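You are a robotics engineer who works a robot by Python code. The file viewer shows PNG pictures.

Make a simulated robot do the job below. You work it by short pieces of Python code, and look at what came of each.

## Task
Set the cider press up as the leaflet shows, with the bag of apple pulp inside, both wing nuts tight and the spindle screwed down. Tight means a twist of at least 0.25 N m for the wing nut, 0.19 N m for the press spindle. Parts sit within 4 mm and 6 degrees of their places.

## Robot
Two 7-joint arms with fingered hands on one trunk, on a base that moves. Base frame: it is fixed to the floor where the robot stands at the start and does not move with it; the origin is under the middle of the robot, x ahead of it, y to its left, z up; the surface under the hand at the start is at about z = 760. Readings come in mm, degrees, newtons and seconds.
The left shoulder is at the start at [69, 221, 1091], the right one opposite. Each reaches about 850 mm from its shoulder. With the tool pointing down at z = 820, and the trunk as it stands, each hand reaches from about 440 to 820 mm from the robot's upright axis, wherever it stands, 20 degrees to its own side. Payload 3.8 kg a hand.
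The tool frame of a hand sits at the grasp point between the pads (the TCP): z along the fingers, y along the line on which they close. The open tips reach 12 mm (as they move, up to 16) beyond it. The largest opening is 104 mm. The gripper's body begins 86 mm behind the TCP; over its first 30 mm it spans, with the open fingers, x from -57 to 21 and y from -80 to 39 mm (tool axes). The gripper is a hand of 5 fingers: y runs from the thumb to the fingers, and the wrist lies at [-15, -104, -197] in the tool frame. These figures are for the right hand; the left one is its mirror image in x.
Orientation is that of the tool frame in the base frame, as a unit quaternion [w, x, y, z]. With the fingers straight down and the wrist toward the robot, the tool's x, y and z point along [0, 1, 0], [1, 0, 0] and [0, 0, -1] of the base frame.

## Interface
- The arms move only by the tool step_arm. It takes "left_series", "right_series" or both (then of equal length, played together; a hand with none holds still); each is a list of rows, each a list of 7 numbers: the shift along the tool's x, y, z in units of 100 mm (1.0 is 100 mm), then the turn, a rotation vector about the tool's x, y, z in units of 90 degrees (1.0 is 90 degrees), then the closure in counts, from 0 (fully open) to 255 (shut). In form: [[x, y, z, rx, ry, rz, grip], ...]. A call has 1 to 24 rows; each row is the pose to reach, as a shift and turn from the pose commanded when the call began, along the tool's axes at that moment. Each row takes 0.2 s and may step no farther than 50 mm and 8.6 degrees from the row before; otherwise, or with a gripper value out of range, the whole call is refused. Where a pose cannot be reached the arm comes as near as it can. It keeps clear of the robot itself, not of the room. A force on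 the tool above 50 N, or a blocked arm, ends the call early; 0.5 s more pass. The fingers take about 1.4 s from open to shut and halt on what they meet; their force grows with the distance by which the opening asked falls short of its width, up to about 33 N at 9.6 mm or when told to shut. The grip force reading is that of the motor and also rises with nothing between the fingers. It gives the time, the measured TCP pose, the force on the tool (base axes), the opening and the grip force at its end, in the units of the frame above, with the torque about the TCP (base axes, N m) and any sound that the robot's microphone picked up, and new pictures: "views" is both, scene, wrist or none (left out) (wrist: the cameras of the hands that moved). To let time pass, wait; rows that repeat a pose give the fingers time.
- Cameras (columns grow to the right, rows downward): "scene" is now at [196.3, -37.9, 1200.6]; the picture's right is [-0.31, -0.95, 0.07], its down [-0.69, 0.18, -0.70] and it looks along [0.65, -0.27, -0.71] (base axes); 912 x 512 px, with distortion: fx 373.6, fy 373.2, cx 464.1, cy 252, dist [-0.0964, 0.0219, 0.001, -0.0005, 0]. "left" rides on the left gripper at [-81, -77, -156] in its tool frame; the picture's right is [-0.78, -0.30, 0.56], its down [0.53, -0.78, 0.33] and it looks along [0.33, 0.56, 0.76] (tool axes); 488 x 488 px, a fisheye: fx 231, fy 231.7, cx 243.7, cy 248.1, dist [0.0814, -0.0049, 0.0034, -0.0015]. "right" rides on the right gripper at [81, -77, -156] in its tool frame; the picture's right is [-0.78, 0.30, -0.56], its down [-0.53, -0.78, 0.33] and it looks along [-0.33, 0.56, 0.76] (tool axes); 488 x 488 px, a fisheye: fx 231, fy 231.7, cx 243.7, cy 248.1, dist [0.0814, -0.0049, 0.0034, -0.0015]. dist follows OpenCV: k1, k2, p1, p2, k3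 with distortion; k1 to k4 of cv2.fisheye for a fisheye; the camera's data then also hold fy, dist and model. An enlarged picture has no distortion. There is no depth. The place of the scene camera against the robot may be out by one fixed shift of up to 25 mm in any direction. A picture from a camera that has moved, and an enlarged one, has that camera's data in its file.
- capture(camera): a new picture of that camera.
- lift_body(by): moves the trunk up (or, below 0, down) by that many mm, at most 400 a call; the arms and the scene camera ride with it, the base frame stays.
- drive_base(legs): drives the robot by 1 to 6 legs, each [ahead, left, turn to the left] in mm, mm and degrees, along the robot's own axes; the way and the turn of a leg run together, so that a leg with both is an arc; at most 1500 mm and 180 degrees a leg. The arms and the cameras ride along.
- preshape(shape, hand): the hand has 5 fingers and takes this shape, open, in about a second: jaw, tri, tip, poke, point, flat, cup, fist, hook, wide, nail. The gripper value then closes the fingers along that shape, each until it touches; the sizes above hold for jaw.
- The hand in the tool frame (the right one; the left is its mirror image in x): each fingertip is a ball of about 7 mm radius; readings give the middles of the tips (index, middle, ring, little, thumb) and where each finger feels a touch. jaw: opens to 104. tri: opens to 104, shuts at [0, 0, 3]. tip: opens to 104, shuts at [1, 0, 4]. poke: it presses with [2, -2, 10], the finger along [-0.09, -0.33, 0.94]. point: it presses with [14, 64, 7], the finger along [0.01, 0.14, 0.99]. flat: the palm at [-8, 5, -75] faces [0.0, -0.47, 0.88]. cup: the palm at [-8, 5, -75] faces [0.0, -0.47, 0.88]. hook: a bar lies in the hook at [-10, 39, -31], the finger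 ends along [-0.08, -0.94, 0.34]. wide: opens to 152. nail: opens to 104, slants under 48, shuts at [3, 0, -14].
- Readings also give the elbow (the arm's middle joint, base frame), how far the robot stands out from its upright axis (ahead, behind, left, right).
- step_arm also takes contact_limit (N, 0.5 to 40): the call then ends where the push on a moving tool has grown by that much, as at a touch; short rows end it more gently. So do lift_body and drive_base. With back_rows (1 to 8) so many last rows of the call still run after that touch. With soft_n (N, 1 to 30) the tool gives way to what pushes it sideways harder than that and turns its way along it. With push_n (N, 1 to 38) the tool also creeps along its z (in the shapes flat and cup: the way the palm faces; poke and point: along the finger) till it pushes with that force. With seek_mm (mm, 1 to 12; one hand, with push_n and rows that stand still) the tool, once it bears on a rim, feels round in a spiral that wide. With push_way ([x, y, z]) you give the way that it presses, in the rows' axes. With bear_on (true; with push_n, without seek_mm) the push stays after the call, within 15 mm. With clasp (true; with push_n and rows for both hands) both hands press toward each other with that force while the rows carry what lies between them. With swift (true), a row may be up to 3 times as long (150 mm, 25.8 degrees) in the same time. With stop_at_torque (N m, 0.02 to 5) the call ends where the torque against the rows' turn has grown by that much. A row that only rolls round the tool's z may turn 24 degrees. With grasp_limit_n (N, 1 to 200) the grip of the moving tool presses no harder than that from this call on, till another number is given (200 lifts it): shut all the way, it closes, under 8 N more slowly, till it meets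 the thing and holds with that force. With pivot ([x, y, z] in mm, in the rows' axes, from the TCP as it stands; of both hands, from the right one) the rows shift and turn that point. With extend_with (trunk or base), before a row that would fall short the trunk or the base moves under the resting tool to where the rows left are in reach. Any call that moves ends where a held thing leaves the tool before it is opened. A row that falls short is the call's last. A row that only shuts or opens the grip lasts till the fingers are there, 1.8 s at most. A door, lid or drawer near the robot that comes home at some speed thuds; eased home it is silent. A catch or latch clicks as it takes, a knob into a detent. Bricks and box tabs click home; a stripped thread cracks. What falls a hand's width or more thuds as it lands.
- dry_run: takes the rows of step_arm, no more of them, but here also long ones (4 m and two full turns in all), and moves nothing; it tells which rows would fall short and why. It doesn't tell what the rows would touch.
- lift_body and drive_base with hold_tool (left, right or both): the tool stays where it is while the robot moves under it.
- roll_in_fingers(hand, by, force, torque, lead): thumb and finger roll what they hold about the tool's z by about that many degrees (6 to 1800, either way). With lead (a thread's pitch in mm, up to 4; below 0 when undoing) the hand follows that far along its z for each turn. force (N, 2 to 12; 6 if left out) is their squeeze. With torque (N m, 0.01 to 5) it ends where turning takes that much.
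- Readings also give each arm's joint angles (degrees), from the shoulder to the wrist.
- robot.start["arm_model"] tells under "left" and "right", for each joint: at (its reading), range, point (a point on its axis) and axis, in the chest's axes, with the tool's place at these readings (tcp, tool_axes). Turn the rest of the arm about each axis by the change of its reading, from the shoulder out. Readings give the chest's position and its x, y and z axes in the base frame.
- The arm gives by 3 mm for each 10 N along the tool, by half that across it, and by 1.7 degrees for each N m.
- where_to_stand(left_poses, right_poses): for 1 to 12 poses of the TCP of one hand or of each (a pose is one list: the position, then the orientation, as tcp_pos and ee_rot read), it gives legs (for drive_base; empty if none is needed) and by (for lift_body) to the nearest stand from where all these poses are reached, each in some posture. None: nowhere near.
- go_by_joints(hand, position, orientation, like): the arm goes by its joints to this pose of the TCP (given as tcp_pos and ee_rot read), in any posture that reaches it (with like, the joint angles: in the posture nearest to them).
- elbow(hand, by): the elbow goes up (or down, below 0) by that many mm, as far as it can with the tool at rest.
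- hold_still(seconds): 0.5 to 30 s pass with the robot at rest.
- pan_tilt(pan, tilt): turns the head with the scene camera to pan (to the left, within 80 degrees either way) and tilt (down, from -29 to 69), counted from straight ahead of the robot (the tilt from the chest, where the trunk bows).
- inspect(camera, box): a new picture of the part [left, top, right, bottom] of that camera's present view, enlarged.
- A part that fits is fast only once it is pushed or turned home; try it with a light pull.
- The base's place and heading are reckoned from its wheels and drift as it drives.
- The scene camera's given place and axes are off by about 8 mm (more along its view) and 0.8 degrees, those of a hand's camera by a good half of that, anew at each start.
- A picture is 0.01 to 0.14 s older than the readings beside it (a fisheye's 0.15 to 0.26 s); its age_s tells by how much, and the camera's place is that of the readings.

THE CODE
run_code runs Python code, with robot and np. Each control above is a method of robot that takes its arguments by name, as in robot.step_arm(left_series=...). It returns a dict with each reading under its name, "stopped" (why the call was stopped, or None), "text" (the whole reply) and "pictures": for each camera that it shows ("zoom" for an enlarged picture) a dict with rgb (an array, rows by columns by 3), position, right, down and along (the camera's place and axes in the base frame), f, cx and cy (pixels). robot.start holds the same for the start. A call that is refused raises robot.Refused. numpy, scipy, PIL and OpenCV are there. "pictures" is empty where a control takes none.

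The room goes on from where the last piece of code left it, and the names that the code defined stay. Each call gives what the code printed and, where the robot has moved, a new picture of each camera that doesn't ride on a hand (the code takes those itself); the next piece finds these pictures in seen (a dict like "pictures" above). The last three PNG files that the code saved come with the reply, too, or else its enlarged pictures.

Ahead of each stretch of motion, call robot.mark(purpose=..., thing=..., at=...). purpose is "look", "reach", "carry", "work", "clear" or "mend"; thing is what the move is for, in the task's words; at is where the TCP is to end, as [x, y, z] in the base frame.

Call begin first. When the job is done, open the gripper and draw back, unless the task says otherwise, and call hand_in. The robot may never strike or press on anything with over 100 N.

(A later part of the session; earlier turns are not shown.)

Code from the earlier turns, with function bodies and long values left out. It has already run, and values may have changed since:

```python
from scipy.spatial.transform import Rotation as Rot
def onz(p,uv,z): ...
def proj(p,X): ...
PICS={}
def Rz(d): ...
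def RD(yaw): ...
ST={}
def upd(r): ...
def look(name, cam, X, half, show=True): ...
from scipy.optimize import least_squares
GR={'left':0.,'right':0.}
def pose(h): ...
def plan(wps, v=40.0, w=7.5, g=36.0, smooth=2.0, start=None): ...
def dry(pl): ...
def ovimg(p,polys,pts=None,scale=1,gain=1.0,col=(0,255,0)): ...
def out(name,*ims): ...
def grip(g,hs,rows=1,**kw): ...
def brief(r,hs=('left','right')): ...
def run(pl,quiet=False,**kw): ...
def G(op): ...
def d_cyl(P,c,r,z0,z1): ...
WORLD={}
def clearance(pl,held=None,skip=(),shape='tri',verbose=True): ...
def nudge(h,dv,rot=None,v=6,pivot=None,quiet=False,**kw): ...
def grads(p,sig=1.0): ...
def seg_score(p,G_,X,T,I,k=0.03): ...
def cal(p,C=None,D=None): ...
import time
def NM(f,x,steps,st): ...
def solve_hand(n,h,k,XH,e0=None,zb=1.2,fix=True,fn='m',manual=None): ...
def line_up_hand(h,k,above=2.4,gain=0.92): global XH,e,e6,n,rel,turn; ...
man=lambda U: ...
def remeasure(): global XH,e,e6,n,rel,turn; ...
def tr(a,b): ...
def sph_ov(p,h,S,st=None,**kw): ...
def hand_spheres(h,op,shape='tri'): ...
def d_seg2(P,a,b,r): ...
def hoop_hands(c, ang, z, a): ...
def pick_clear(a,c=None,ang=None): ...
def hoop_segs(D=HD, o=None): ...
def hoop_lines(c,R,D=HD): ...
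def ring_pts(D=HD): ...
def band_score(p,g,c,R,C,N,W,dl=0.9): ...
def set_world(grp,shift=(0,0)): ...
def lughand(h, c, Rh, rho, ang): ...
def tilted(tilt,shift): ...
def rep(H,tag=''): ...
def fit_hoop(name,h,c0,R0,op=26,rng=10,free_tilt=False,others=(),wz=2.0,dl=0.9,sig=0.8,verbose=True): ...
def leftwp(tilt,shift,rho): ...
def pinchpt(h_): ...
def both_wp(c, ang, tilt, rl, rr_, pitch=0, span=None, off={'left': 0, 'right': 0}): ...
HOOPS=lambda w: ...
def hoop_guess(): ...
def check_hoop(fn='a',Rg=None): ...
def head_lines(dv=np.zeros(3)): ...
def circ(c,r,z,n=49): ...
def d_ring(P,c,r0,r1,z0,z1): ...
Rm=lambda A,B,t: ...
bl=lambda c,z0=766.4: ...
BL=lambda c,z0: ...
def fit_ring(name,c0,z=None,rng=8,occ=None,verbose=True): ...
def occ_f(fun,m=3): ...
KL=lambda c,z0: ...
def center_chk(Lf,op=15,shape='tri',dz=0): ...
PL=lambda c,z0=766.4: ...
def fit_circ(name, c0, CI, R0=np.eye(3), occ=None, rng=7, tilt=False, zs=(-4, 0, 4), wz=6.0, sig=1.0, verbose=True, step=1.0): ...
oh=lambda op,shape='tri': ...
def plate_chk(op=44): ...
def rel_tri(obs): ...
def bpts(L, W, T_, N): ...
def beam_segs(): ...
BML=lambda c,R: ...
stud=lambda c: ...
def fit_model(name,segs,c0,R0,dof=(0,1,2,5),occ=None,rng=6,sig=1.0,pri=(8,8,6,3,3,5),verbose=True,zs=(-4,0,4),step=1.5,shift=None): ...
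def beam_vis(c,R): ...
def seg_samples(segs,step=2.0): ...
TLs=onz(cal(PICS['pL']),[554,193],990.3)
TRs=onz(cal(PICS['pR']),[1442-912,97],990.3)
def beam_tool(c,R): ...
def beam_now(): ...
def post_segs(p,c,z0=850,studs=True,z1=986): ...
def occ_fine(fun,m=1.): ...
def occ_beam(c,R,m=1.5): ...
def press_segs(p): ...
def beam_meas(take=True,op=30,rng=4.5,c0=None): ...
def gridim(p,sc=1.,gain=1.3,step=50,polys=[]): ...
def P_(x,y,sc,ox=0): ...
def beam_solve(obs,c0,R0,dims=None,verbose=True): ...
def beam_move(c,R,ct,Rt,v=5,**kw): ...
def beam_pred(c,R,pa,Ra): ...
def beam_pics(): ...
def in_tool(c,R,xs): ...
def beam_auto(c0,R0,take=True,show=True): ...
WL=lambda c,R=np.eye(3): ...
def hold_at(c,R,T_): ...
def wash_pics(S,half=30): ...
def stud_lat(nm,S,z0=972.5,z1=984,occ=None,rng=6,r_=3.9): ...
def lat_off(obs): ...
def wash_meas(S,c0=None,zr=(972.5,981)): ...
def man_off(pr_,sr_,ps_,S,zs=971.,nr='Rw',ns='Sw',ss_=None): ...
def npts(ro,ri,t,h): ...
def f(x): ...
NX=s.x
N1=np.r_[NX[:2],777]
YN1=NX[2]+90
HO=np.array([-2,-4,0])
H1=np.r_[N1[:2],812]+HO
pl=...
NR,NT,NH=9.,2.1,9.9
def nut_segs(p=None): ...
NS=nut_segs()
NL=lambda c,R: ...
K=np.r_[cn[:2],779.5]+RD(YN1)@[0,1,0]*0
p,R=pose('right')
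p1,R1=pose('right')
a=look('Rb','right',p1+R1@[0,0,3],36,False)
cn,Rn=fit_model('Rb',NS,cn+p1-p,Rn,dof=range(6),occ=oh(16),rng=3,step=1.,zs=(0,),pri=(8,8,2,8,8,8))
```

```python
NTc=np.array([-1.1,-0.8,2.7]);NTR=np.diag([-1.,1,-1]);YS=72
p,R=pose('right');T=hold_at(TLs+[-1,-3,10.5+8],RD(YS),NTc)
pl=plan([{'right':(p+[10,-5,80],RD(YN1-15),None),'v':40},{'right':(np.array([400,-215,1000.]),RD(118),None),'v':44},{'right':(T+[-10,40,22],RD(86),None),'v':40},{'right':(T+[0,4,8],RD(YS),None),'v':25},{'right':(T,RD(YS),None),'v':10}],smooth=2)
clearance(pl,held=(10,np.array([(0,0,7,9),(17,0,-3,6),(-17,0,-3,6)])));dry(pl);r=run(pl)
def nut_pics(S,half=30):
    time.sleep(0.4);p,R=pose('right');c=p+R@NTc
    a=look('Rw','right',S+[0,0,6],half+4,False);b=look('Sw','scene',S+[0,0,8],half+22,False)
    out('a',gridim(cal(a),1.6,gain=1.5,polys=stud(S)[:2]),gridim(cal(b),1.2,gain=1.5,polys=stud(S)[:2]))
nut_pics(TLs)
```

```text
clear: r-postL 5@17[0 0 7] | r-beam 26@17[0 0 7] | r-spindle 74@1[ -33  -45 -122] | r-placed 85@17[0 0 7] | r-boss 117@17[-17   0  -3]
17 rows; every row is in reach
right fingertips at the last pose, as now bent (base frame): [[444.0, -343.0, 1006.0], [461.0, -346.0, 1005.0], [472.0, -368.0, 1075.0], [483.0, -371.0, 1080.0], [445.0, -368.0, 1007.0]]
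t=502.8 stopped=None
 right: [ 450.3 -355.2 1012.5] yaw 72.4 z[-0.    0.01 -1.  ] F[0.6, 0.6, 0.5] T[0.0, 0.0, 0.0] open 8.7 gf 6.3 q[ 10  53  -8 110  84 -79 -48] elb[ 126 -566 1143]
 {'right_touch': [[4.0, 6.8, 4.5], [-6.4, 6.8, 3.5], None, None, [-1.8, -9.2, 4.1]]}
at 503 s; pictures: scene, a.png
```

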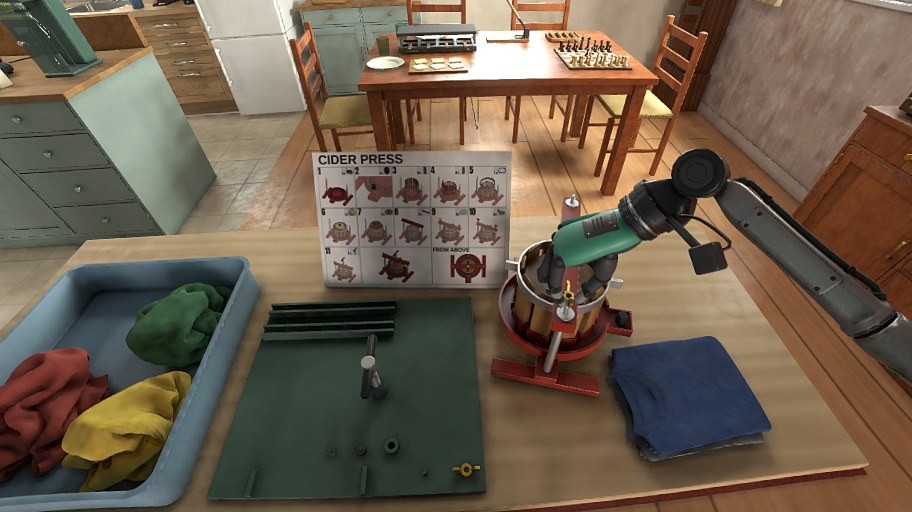

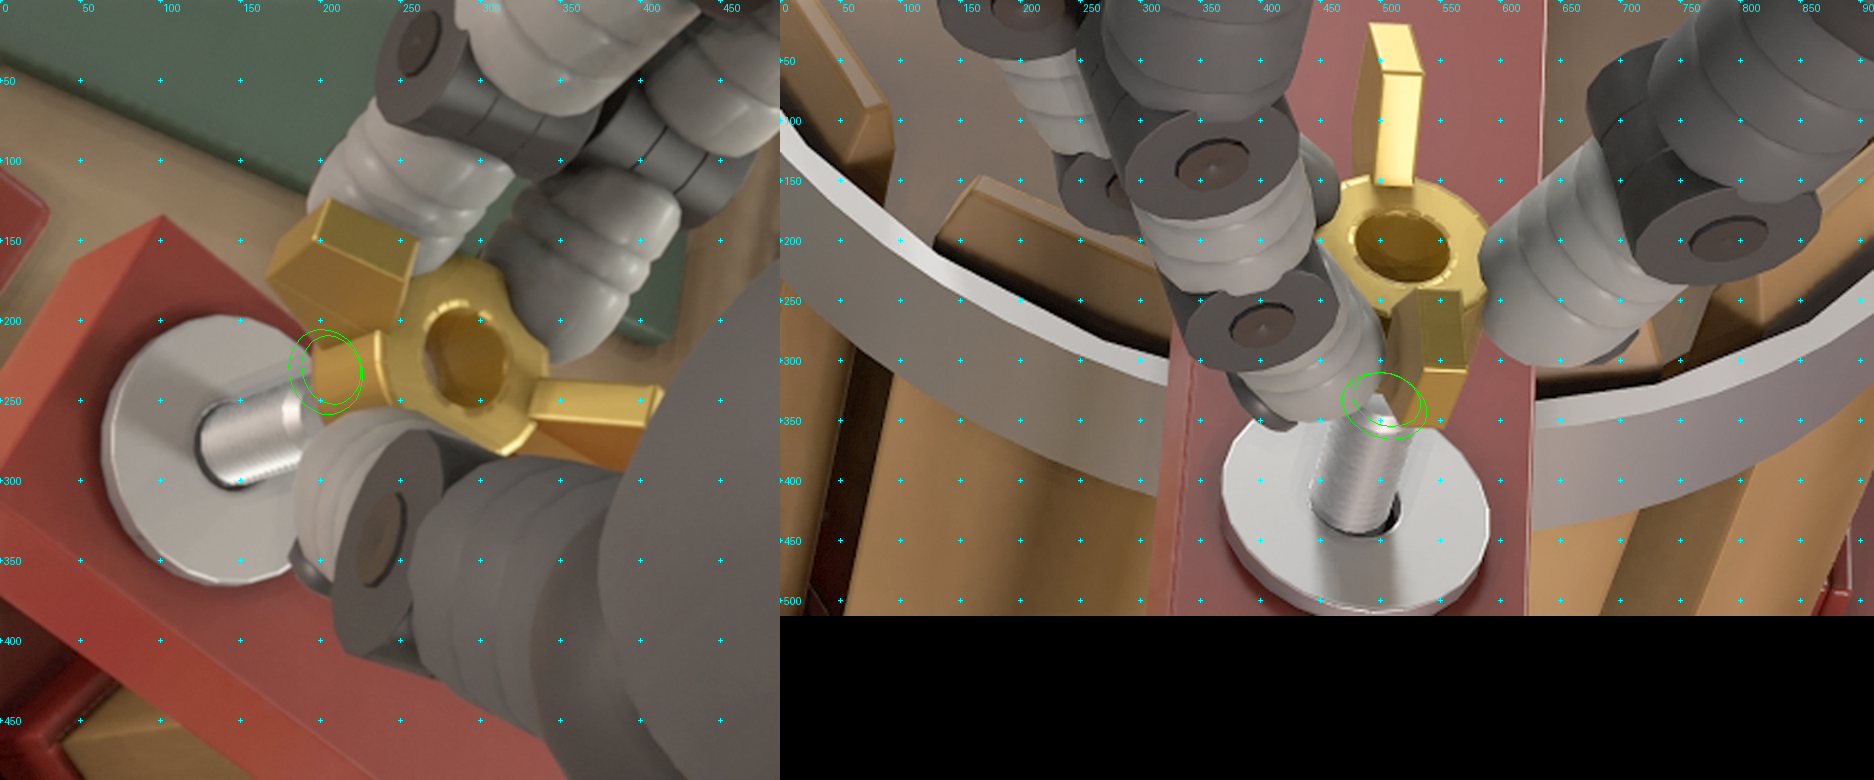

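```python
def nut_solve(obsR,obsS,footR,footS,S,yaw,zf=972.5):
    # obs: {model point: pixel}; foot: pixel of the stud's axis at height zf
    pr_,ps_=cal(PICS['Rw']),cal(PICS['Sw']);dS=onz(ps_,footS,zf)-np.r_[S[:2],zf]
    def f(x):
        R=Rot.from_rotvec(np.radians([x[3],x[4],0])).as_matrix()@Rz(yaw+x[5]);c=S+x[:3];dR=x[6:9];e=[]
        for p,O,d in((pr_,obsR,dR),(ps_,obsS,dS)):
            sc=np.linalg.norm(c-p['position'])/p['f']/0.25
            e.append(((proj(p,c+d+np.array(list(O),float)@R.T)-np.array(list(O.values())))*sc).ravel())
        e.append((proj(pr_,np.r_[S[:2],zf]+dR)[0]-footR)*np.linalg.norm(S-pr_['position'])/pr_['f']/0.25)
        return np.r_[np.concatenate(e),x[6:9]/[8,8,4],x[3:5]/6]
    s=least_squares(f,np.r_[0,0,15,0,0,0,0,0,0.],loss='soft_l1');x=s.x;R=Rot.from_rotvec(np.radians([x[3],x[4],0])).as_matrix()@Rz(yaw+x[5]);bot=x[:3]+R@[0,0,-10.5]
    print('res',np.round(s.fun[:-5],1));print('top',np.round(x[:3],1),'bottom',np.round(bot,1),'tilt',np.round(x[3:5],1),'yaw %.1f'%(yaw+x[5]),'hand off',np.round(x[6:9],1),'scene off',np.round(dS,1));return bot,x
h_=9.5;r_=lambda x,y:P_(x,y,1.6);s_=lambda x,y:P_(x,y,1.2,780)
oR={(0,0,0):r_(465,357),(21,-NT,h_):r_(330,198),(13,-NT,h_):r_(420,240),(13,NT,h_):r_(405,280),(21,NT,h_):r_(312,238),(-13,-NT,h_):r_(664,387),(-13,NT,h_):r_(648,423)}
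oS={(0,0,0):s_(1402,245),(-21,-NT,h_):s_(1369,23),(-21,NT,h_):s_(1409,24),(-13,NT,h_):s_(1423,72),(-13,-NT,h_):s_(1384,70),(13,-NT,h_):s_(1420,290),(13,NT,h_):s_(1461,291),(21,NT,h_):s_(1466,369),(21,-NT,h_):s_(1423,367)}
bot,x=nut_solve(oR,oS,r_(236,445),s_(1349,503),TLs,YS+90)
print(man_off(r_(465,357),r_(236,445),s_(1402,245),TLs,zs=972.5,ss_=s_(1349,503)))
```

```text
res [ 1.9  0.6  1.4 -2.  -2.  -0.3 -2.   1.6  2.  -0.1 -1.5 -1.8  0.1  1.4 -0.4  0.2 -0.3 -5.8  1.6 -5.5  0.3  1.1 -2.1  1.2 -2.5  1.4 -0.2  1.8  2.5 -0.9  0.8
 -0.9 -0.2  0. ]
top [ 2.   1.6 20.9] bottom [ 2.   1.3 10.4] tilt [-1.2 -0.3] yaw 163.7 hand off [-1.3 -4.8  2.1] scene off [0.7 0.1 0. ]
part - stud [1.59 1.73] z [1011.3 1011.8] stud in hand frame [ 449.6 -358.   972.5] [ 450.5 -353.7  972.5]
(array([1.59, 1.73]), [np.float64(1011.2667790313313), np.float64(1011.790075570778)])
at 503 s; pictures: none, as the robot has not moved
```

```python
r=nudge('right',[-1.7,-1.4,-8],v=3)
nut_pics(TLs,26)
```

```text
t=503.8 stopped=None
 right: [ 449.  -354.9 1004.3] yaw 72.4 z[-0.    0.01 -1.  ] F[-0.8, -0.5, -0.3] T[0.01, 0.01, 0.03] open 8.7 gf 6.3 q[  9  53  -8 110  83 -78 -49] elb[ 122 -566 1142]
 {'right_touch': [[4.7, 7.3, 3.7], [-7.8, 6.5, 3.8], None, None, [-1.6, -8.6, 2.7]]}
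at 504 s; pictures: scene, a.png
```

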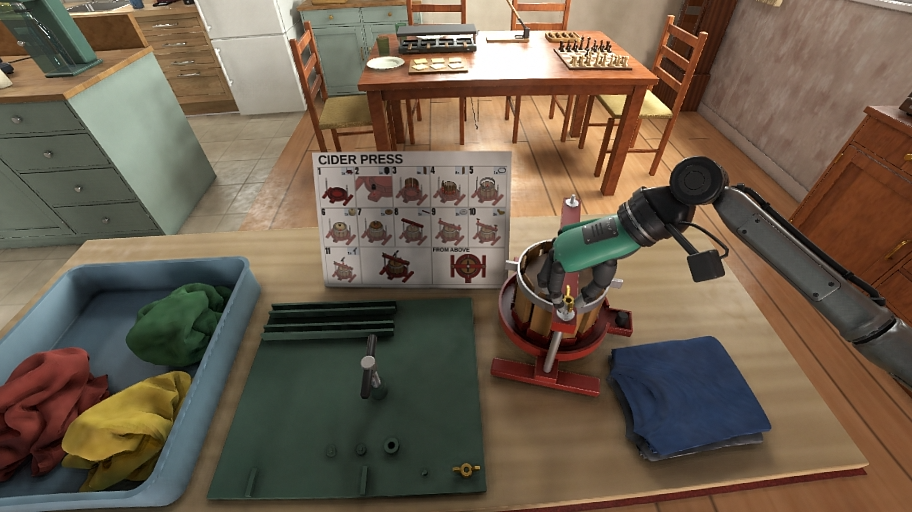

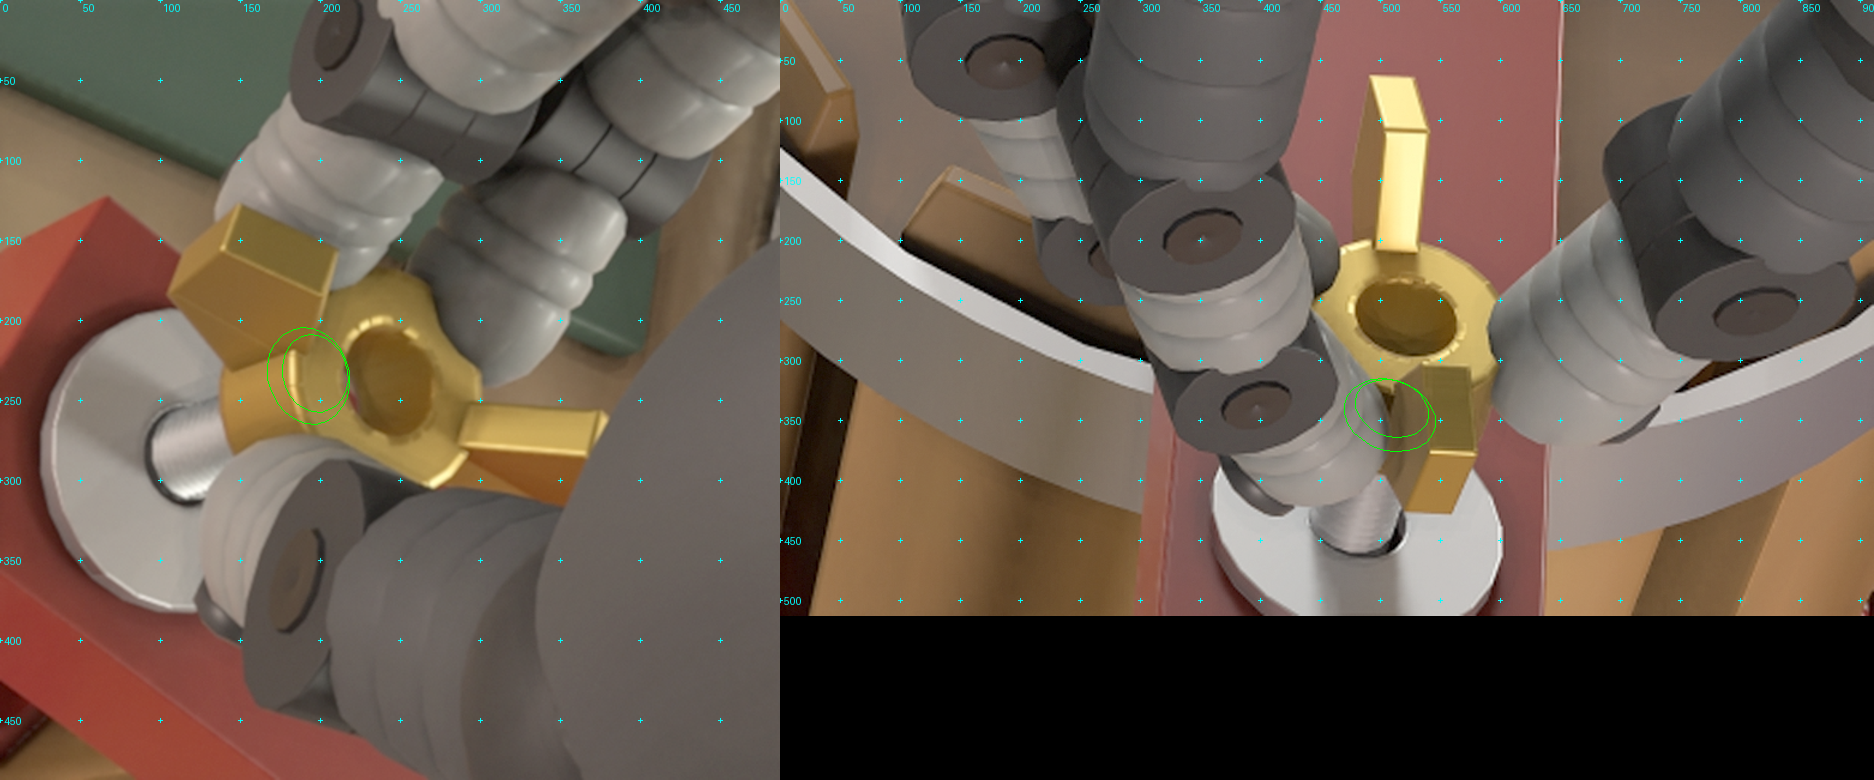

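```python
x,Z=man_off(r_(386,378),r_(190,452),s_(1406,317),TLs,zs=972.5,ss_=s_(1352,521))
if np.linalg.norm(x)<2:
    p,R=pose('right');d_=np.r_[-x,0]
    r=run(plan([{'right':(p+d_+[0,0,-0.7],R,None),'v':0.8},{'right':(p+d_+[0,0,-12],R,None),'v':1.5}],smooth=1),contact_limit=3)
    nut_pics(TLs,26)
```

```text
part - stud [0.26 0.75] z [1003.2 1002.6] stud in hand frame [ 448.3 -357.6  972.5] [ 450.5 -353.7  972.5]
t=506.8 stopped=stopped in row 10 (right hand): the force on the tool changed by as much as was asked; the commanded pose now lies on the row's line, as far along as the tool got
 right: [ 447.1 -356.9  989.9] yaw 72.4 z[-0.    0.01 -1.  ] F[1.4, 0.1, -1.1] T[0.04, 0.0, 0.0] open 8.9 gf 7.6 q[  8  52  -9 109  82 -77 -50] elb[ 119 -562 1140]
 {'right_touch': [[3.8, 6.9, 4.3], [-7.2, 8.3, 3.4], None, None, [-2.0, -8.5, 2.6]]}
at 507 s; pictures: scene, a.png
```

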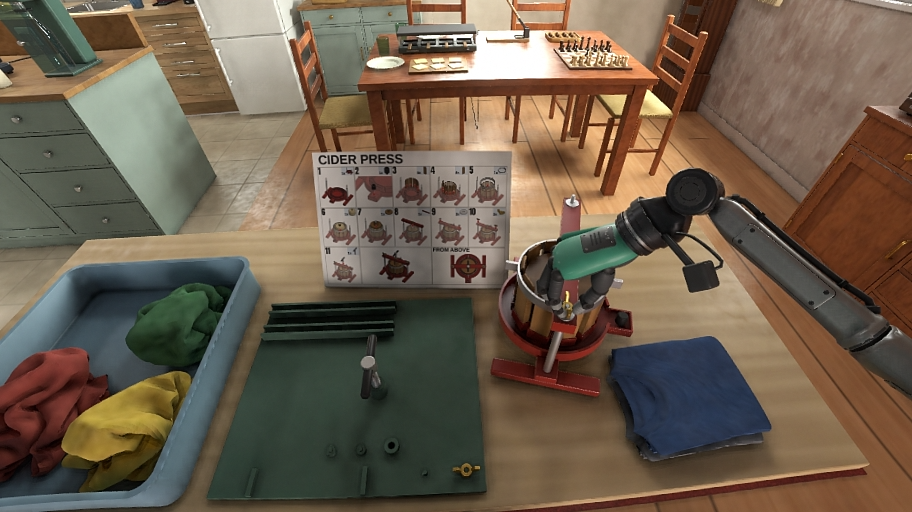

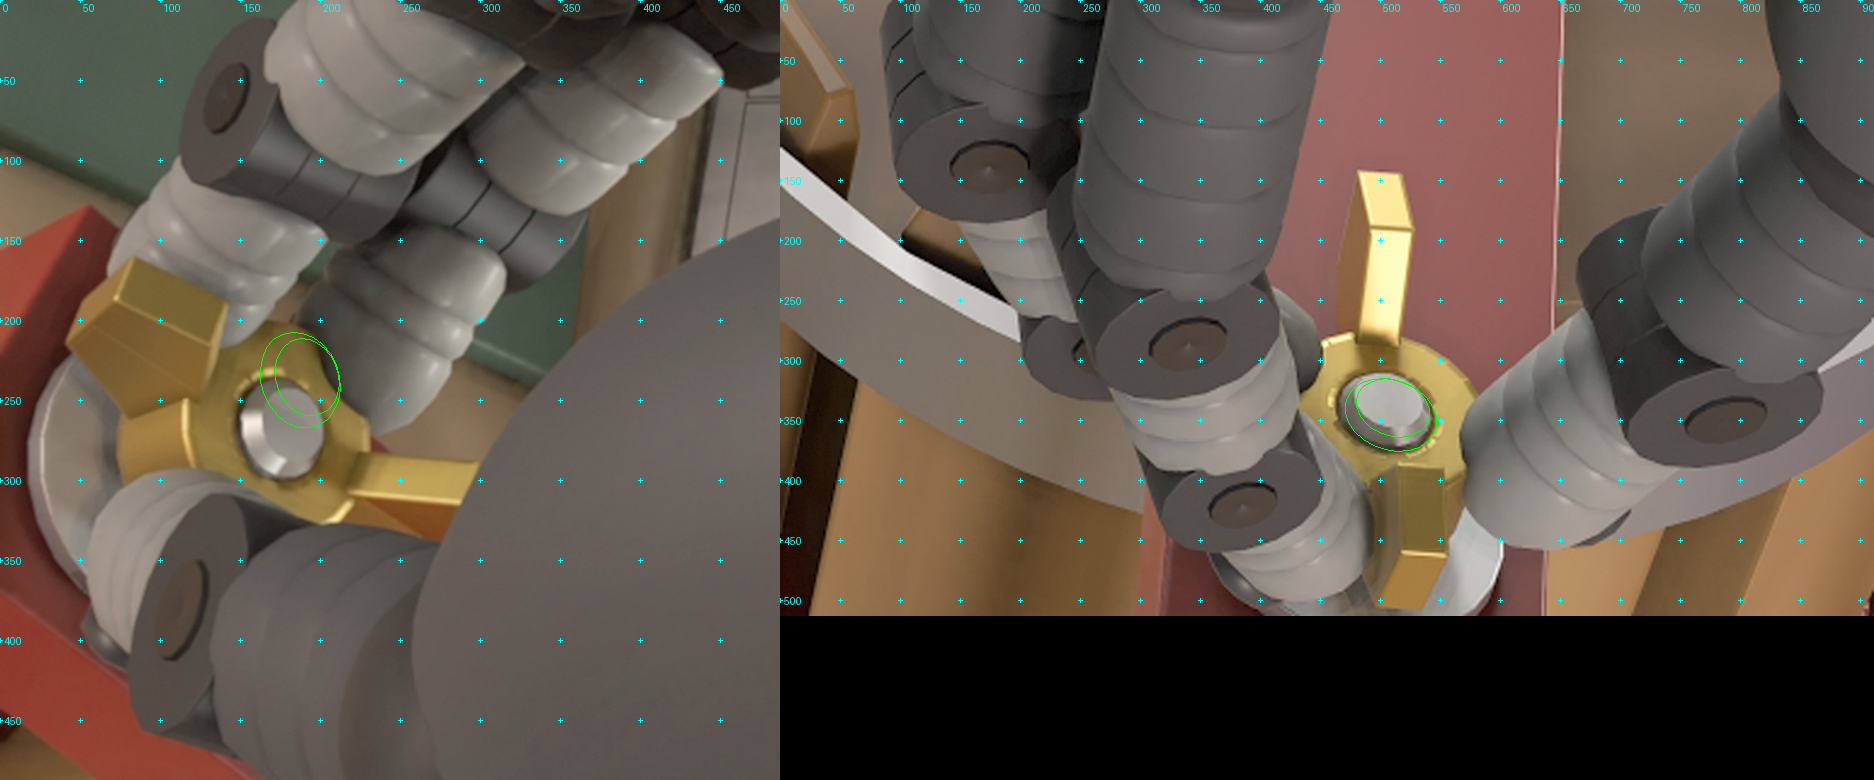

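```python
robot.mark(purpose='work',thing='wing nut',at=list(pose('right')[0]))
r=upd(robot.step_arm(right_series=[[0,0,0,0,0,0,255]]*5,push_n=3,views='none'));brief(r,['right']);print(r['text'][-600:])
def roll_rows(deg,step,g=255):
    n=int(np.ceil(abs(deg)/step));return [[0,0,0,0,0,deg*(i+1)/n/90,g] for i in range(n)]
print(robot.dry_run(right_series=roll_rows(160,8))['text'])
nut_pics(TLs-[0,0,8],26)
```

```text
t=507.9 stopped=None
 right: [ 447.4 -356.2  988. ] yaw 72.4 z[ 0.    0.01 -1.  ] F[1.3, 0.7, 2.6] T[-0.01, -0.03, 0.02] open 10.0 gf 8.8 q[  7  52  -9 109  82 -77 -50] elb[ 119 -562 1140]
 {'left_mean force': [0.17, 0.12, 0.11], 'right_mean force': [1.92, 0.21, 2.19], 'right_touch': [[3.9, 6.0, 3.9], [-7.9, 8.2, 3.7], None, None, [-2.1, -8.5, 2.0]]}
 3.9], [-25.0, -3.6, -64.9], [-36.3, -5.3, -70.5], [0.5, -12.5, 2.7]]
right_touch: [[3.9, 6.0, 3.9], [-7.9, 8.2, 3.7], -, -, [-2.1, -8.5, 2.0]]
right_joint angles: [7.3, 52.1, -8.6, 109.0, 82.4, -76.8, -50.4]
right_elbow: [119.4, -561.9, 1140.1]
right joints allow a turn about the tool's z of: [160.0, -150.0]
trunk travel left (down, up): [-388.0, 69.0]
robot x, y, heading: [44.0, -119.7, 1.9]
stands out: [464.0, 351.0, 559.0, 526.0]
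chest position: [15.8, -118.5, 1317.5]
chest axes: [[0.9994, 0.0332, -0.0138], [-0.0332, 0.9994, -0.0002], [0.0138, 0.0007, 0.9999]]
head pan, tilt: [-14.0, 44.1]
every row is in reach
right fingertips at the last pose, as now bent (base frame): [[456.0, -366.0, 984.0], [439.0, -369.0, 983.0], [422.0, -354.0, 1052.0], [410.0, -354.0, 1058.0], [447.0, -344.0, 984.0]]
at 508 s; pictures: scene, a.png
```

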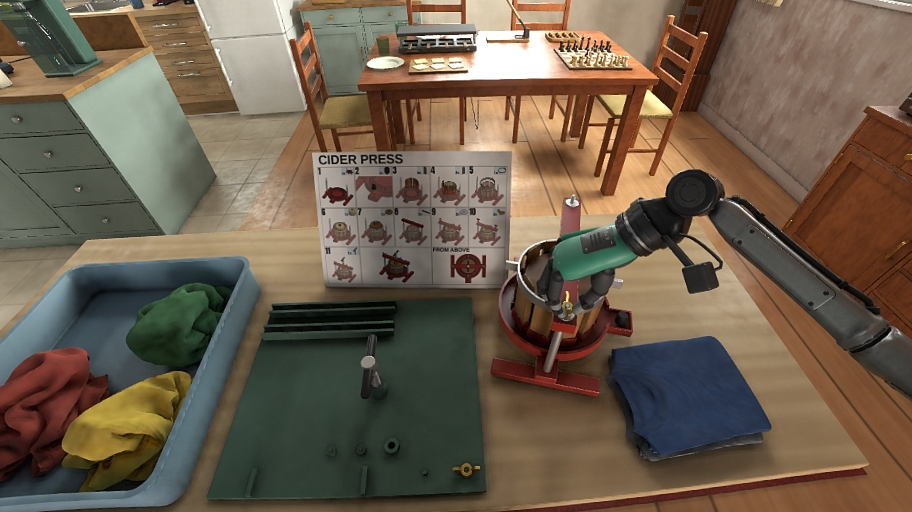

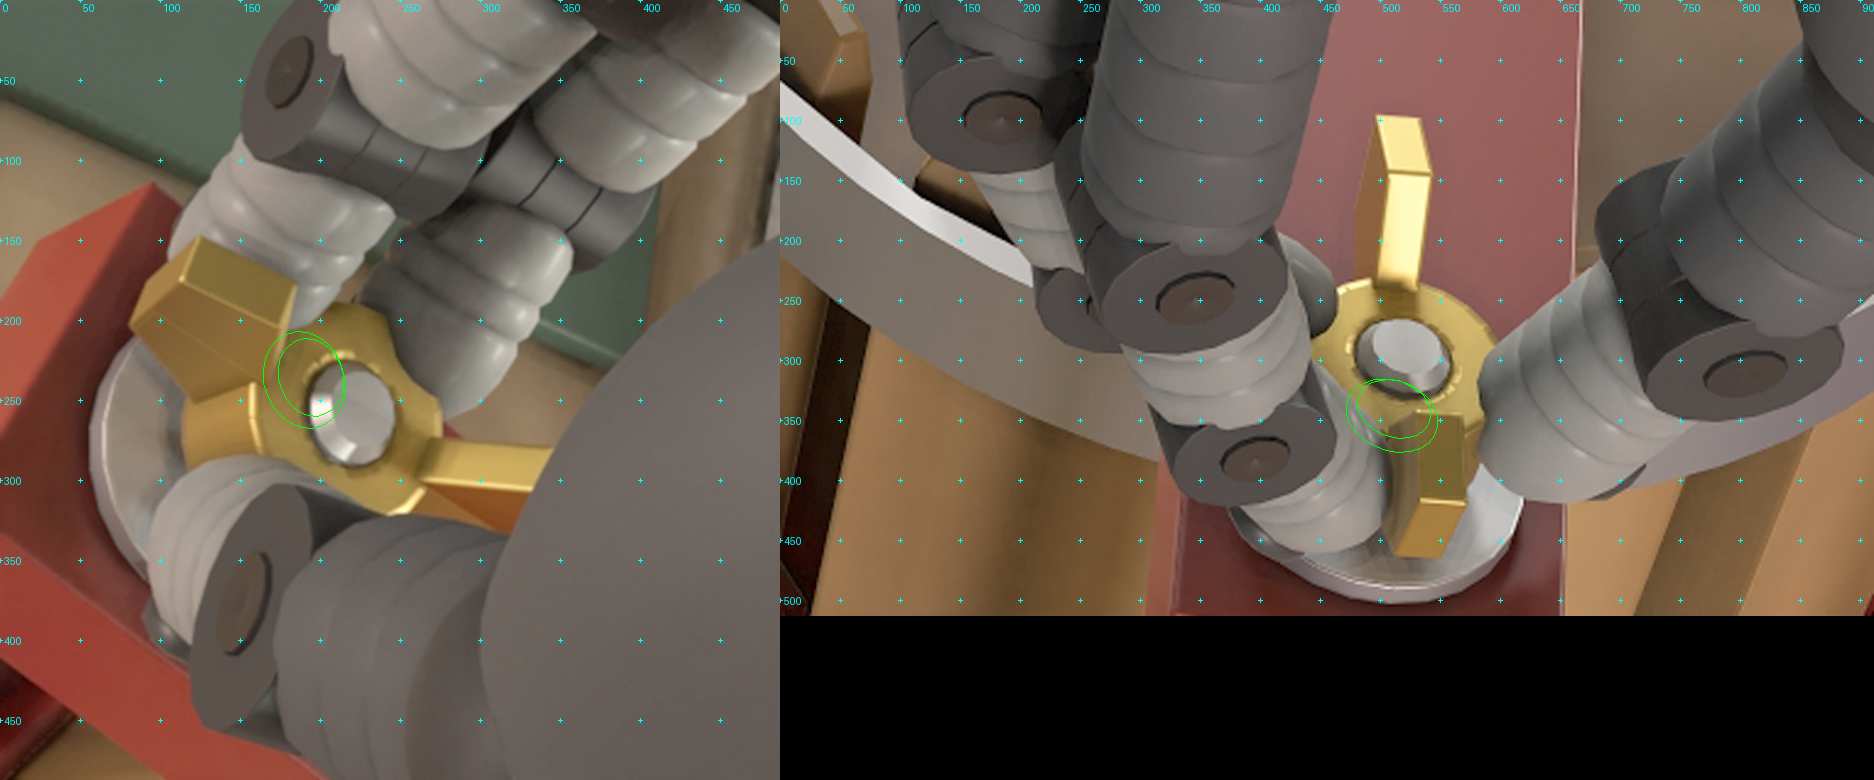

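```python
r=upd(robot.step_arm(right_series=roll_rows(150,8),push_n=3,soft_n=3,pivot=[-1.1,-0.3,3],stop_at_torque=0.15,views='none'));brief(r,['right']);print(ST['right_fingertips'],r.get('heard'))
nut_pics(TLs-[0,0,8],26)
```

```text
t=512.1 stopped=None
 right: [ 452.8 -355.1  988.6] yaw -77.6 z[ 0.  0. -1.] F[3.5, -1.1, 3.3] T[0.02, 0.01, 0.02] open 8.7 gf 8.8 q[   9   -1  -11  115  -41 -116   70] elb[ 128 -325 1030]
 {'right_touch': [[4.7, 5.9, 3.6], [-8.1, 7.6, 4.0], None, None, [-0.8, -8.5, 2.9]]}
[[8.6, 9.0, 4.2], [-8.6, 12.1, 3.9], [-25.0, -3.6, -64.9], [-36.3, -5.3, -70.5], [0.5, -12.5, 2.7]] None
at 512 s; pictures: scene, a.png
```

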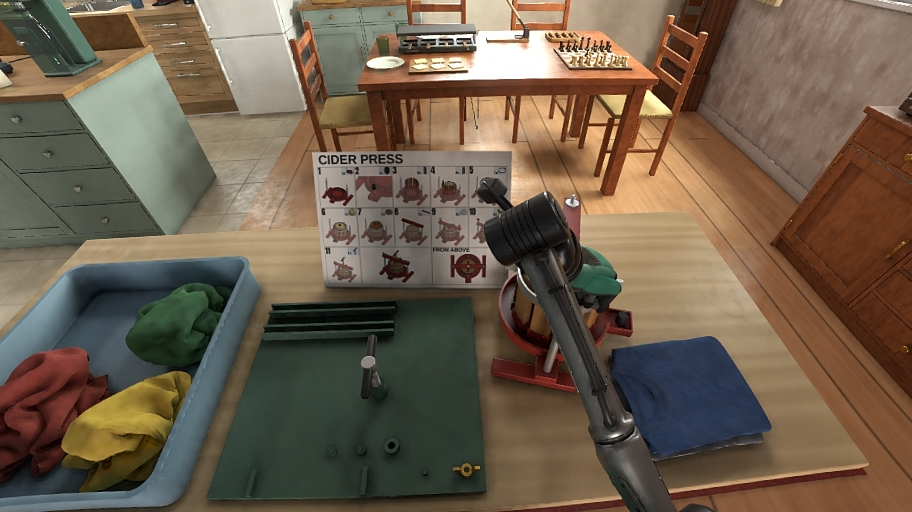

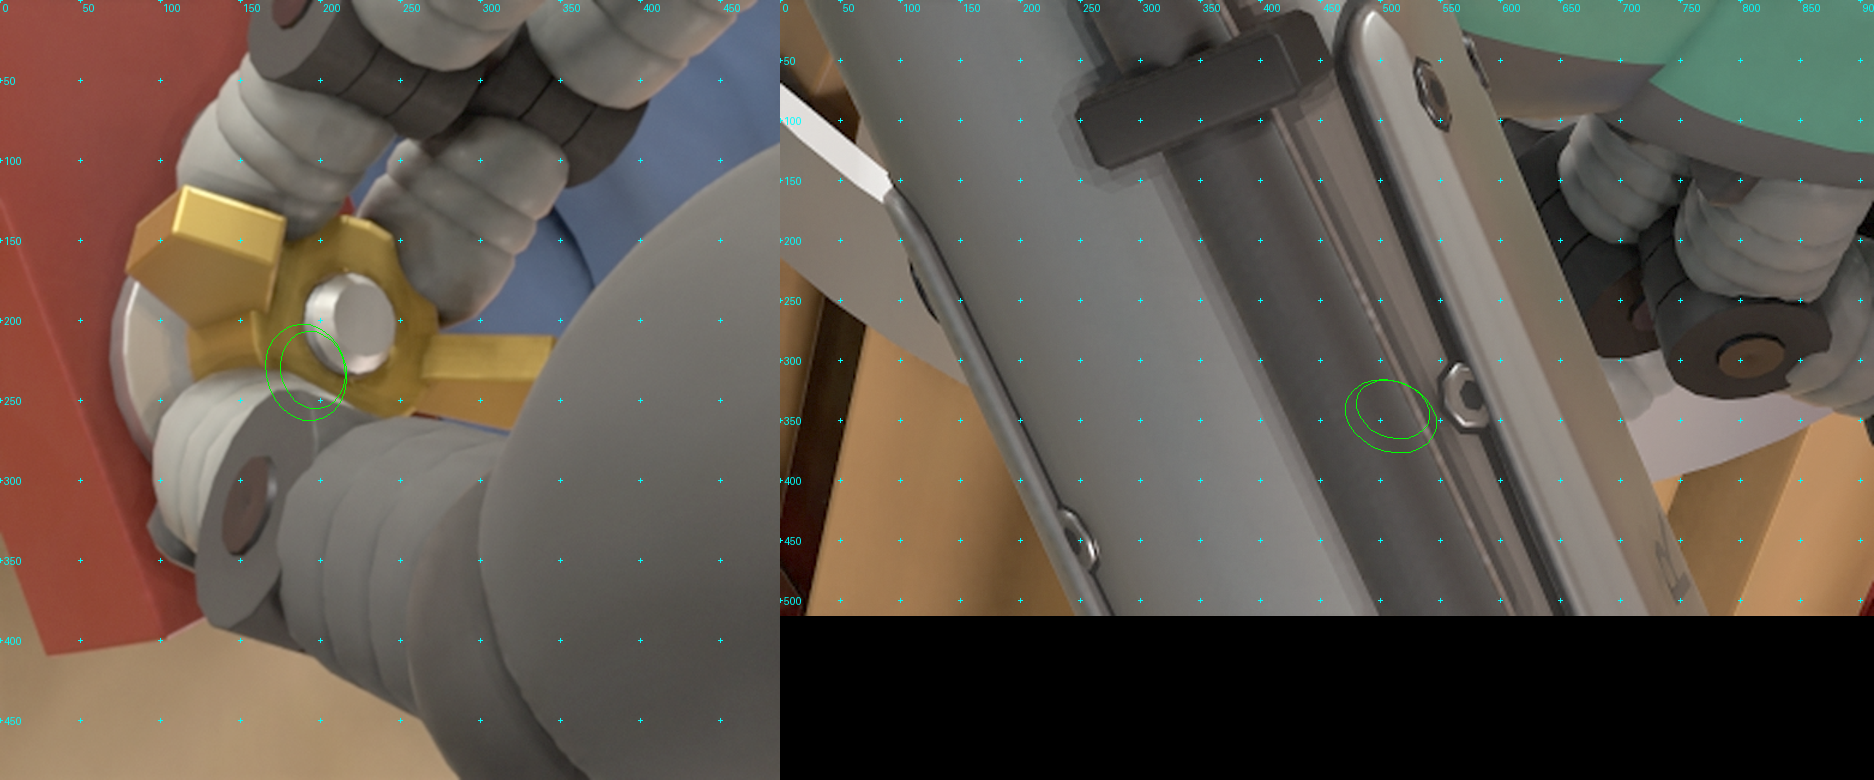

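```python
robot.mark(purpose='reach',thing='wing nut',at=list(TLs+[0,0,20]))
r=grip(G(40),['right'])
p,R=pose('right');YK=50;SH=TLs+[-1.5,-3,0]
pl=plan([{'right':(p+[0,0,14],RD(-70),None),'v':10},{'right':(p+[0,0,28],RD(-50),None),'v':12},{'right':(np.r_[SH[:2],1022],RD(YK),None)}])
dry(pl);r=run(pl)
r=upd(robot.preshape(shape='poke',hand='right'));GR['right']=0;brief(r,['right']);print(ST['right_fingertips'],ST['right_opening'])
nut_pics(TLs+[0,0,4],34)
```

```text
t=514.8 stopped=None
 right: [ 452.9 -355.4  988.6] yaw -77.6 z[ 0.  0. -1.] F[0.6, -0.3, -0.1] T[-0.03, 0.04, -0.01] open 39.3 gf 0.1 q[   9   -1  -11  115  -41 -116   70] elb[ 132 -328 1033]
 {'left_mean force': [-0.05, -0.11, -0.06], 'right_mean force': [0.42, -0.02, 0.45]}
20 rows; every row is in reach
right fingertips at the last pose, as now bent (base frame): [[459.0, -331.0, 1016.0], [471.0, -342.0, 1016.0], [462.0, -379.0, 1076.0], [470.0, -387.0, 1081.0], [429.0, -379.0, 1017.0]]
t=519.3 stopped=None
 right: [ 446.7 -356.3 1019.7] yaw 49.9 z[-0. -0. -1.] F[0.2, 0.4, 0.5] T[-0.04, 0.01, 0.0] open 39.2 gf 0.1 q[  1  33   8 121  59 -88 -30] elb[  99 -501 1074]
t=520.9 stopped=None
 right: [ 446.1 -355.  1020.9] yaw 49.8 z[-0. -0. -1.] F[-0.5, 0.2, -0.3] T[0.02, -0.03, 0.0] open 0.4 gf 0.0 q[  1  33   8 120  59 -88 -30] elb[ 100 -500 1075]
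[[2.3, 5.4, 3.0], [-9.1, -3.0, -41.3], [-25.1, -7.3, -52.0], [-38.6, -8.8, -55.8], [10.3, 0.1, -38.7]] 0.4
at 521 s; pictures: scene, a.png
```

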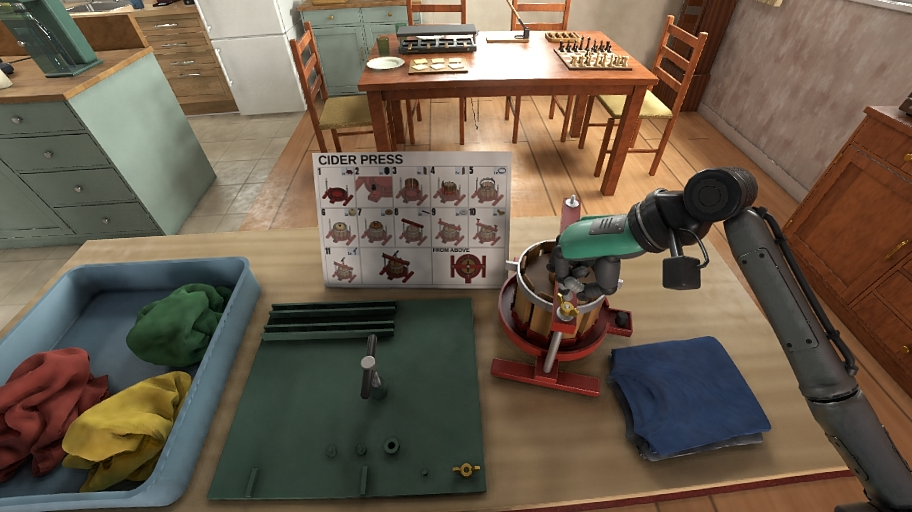

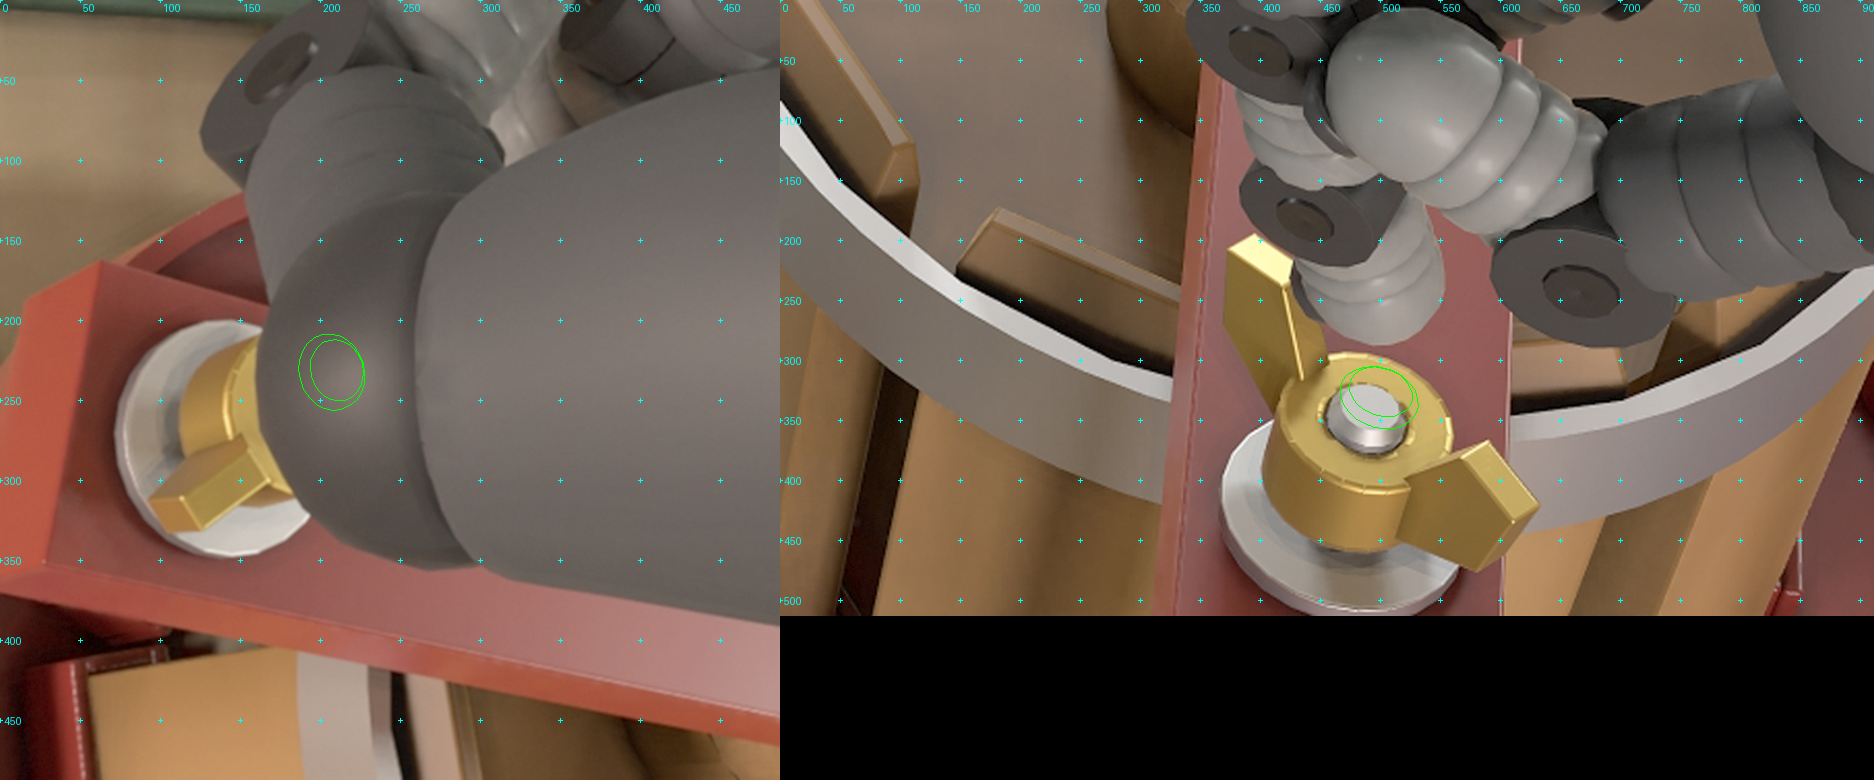

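```python
NH=9.3;NS=nut_segs()
def nut_state(S,yaws=range(0,180,8),z0=988.,show=True,nm='Sw',occ=None,take=False,top=None):
    if take: time.sleep(0.3);look(nm,'scene',S+[0,0,0],50,False)
    p=cal(PICS[nm]);G_=[grads(p,3.),grads(p,1.3)];P,T,I=seg_samples(NS+[circ([0,0],NR,-10.5,33)]);L=[]
    v=p['position']-S;v[2]=0;v/=np.linalg.norm(v)
    def f(x,k):
        R=Rz(x[3]);X=np.r_[S[:2],0]+x[:3]+P@R.T;ok=~((I==I.max())&((P@R.T)@v<2))
        return -seg_score(p,G_[k],X[ok],(T@R.T)[ok],I[ok],k=0.03 if k else 0.012)+0.01*(x[0]**2+x[1]**2)
    L=sorted([(f(np.array([0,0,z,y]),0),z,y) for y in yaws for z in np.arange(981.5,991,1.5)]);res=[]
    for l in L[:3]:
        x=np.array([0,0,l[1],l[2]])
        for k in(0,1): s=NM(lambda x:f(x,k),x,[.5,.5,1,3],1.);x=s.x
        res.append((s.fun,x))
    f_,x=min(res,key=lambda a:a[0]);print('nut',np.round(x,2),'score %.2f'%-f_)
    if show: out('a',gridim(p,1.6,gain=1.4,polys=NL(np.r_[S[:2],0]+x[:3],Rz(x[3]))+stud(S)[:2]+[circ(S,13,972.5)]))
    return x
SN=TLs+[0.6,0.1,0];xn=nut_state(SN)
p,R=pose('right');ps_=cal(PICS['Sw'])
for B_ in((2.3,5.4,3.),(2.2,3,4.5)):
    b=p+R@B_;print(B_,b,onz(ps_,s_(1382,288),b[2]+1.4)-b)
```

```text
nut [ -0.01   0.22 988.7   20.47] score 0.46
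(2.3, 5.4, 3.0) [ 447.82 -349.4  1017.89] [-2.63  2.59  1.4 ]
(2.2, 3, 4.5) [ 446.35 -351.29 1016.39] [-0.12  3.73  1.4 ]
at 521 s; pictures: a.png
```

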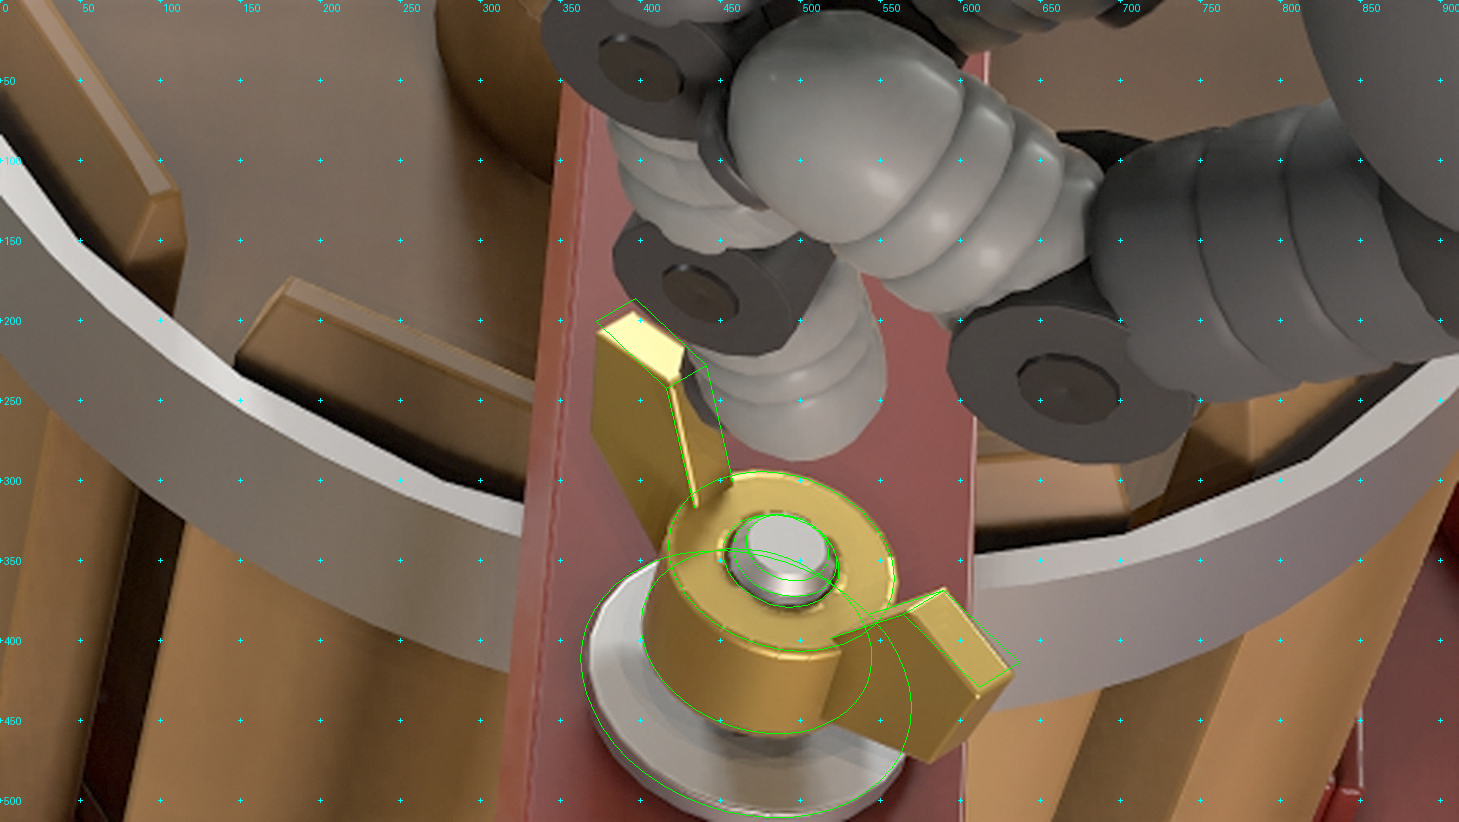

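```python
BALL=np.array([2.2,3,4.5]);SHd=np.array([449.6,-356.9,0]);RK=RD(YK)
def orbit(S,th0,deg,z0,dz,Rr=18.,step=36.,R=None,ball=None,g=0):
    R=RK if R is None else R;ball=BALL if ball is None else ball;n=int(np.ceil(deg/step));o=[]
    for i in range(1,n+1):
        t=np.radians(th0-deg*i/n);o.append((np.array([S[0]+Rr*np.cos(t),S[1]+Rr*np.sin(t),z0+dz*i/n])-R@ball,R,g))
    return o
def orb_pt(S,th,z,Rr=18.): return np.array([S[0]+Rr*np.cos(np.radians(th)),S[1]+Rr*np.sin(np.radians(th)),z])-RK@BALL
TH=115.
r=run(plan([{'right':(orb_pt(SHd,TH,1006,19),RK,None),'v':12},{'right':(orb_pt(SHd,TH,992.4,18.5),RK,None),'v':8}],smooth=1))
robot.mark(purpose='work',thing='wing nut',at=list(orb_pt(SHd,TH,990)))
pl={'right':orbit(SHd,TH,780,992.4,-2.4)};TH-=780
r=run(pl);print(r.get('heard'))
xn=nut_state(SN,take=True)
```

```text
t=522.2 stopped=None
 right: [ 442.2 -345.7  996.4] yaw 50.2 z[-0.  0. -1.] F[0.0, -0.3, -0.2] T[0.01, 0.01, 0.02] open 0.4 gf 0.1 q[ -2  32   6 120  57 -85 -32] elb[  88 -492 1072]
t=527.1 stopped=None
 right: [ 459.6 -344.8  996.8] yaw 49.8 z[ 0. -0. -1.] F[0.8, 0.0, 0.1] T[-0.06, -0.01, 0.01] open 0.4 gf 0.2 q[  2  32   4 117  56 -85 -32] elb[ 101 -491 1070]
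None
nut [  0.01   0.37 987.85 131.92] score 0.32
at 527 s; pictures: scene, a.png
```

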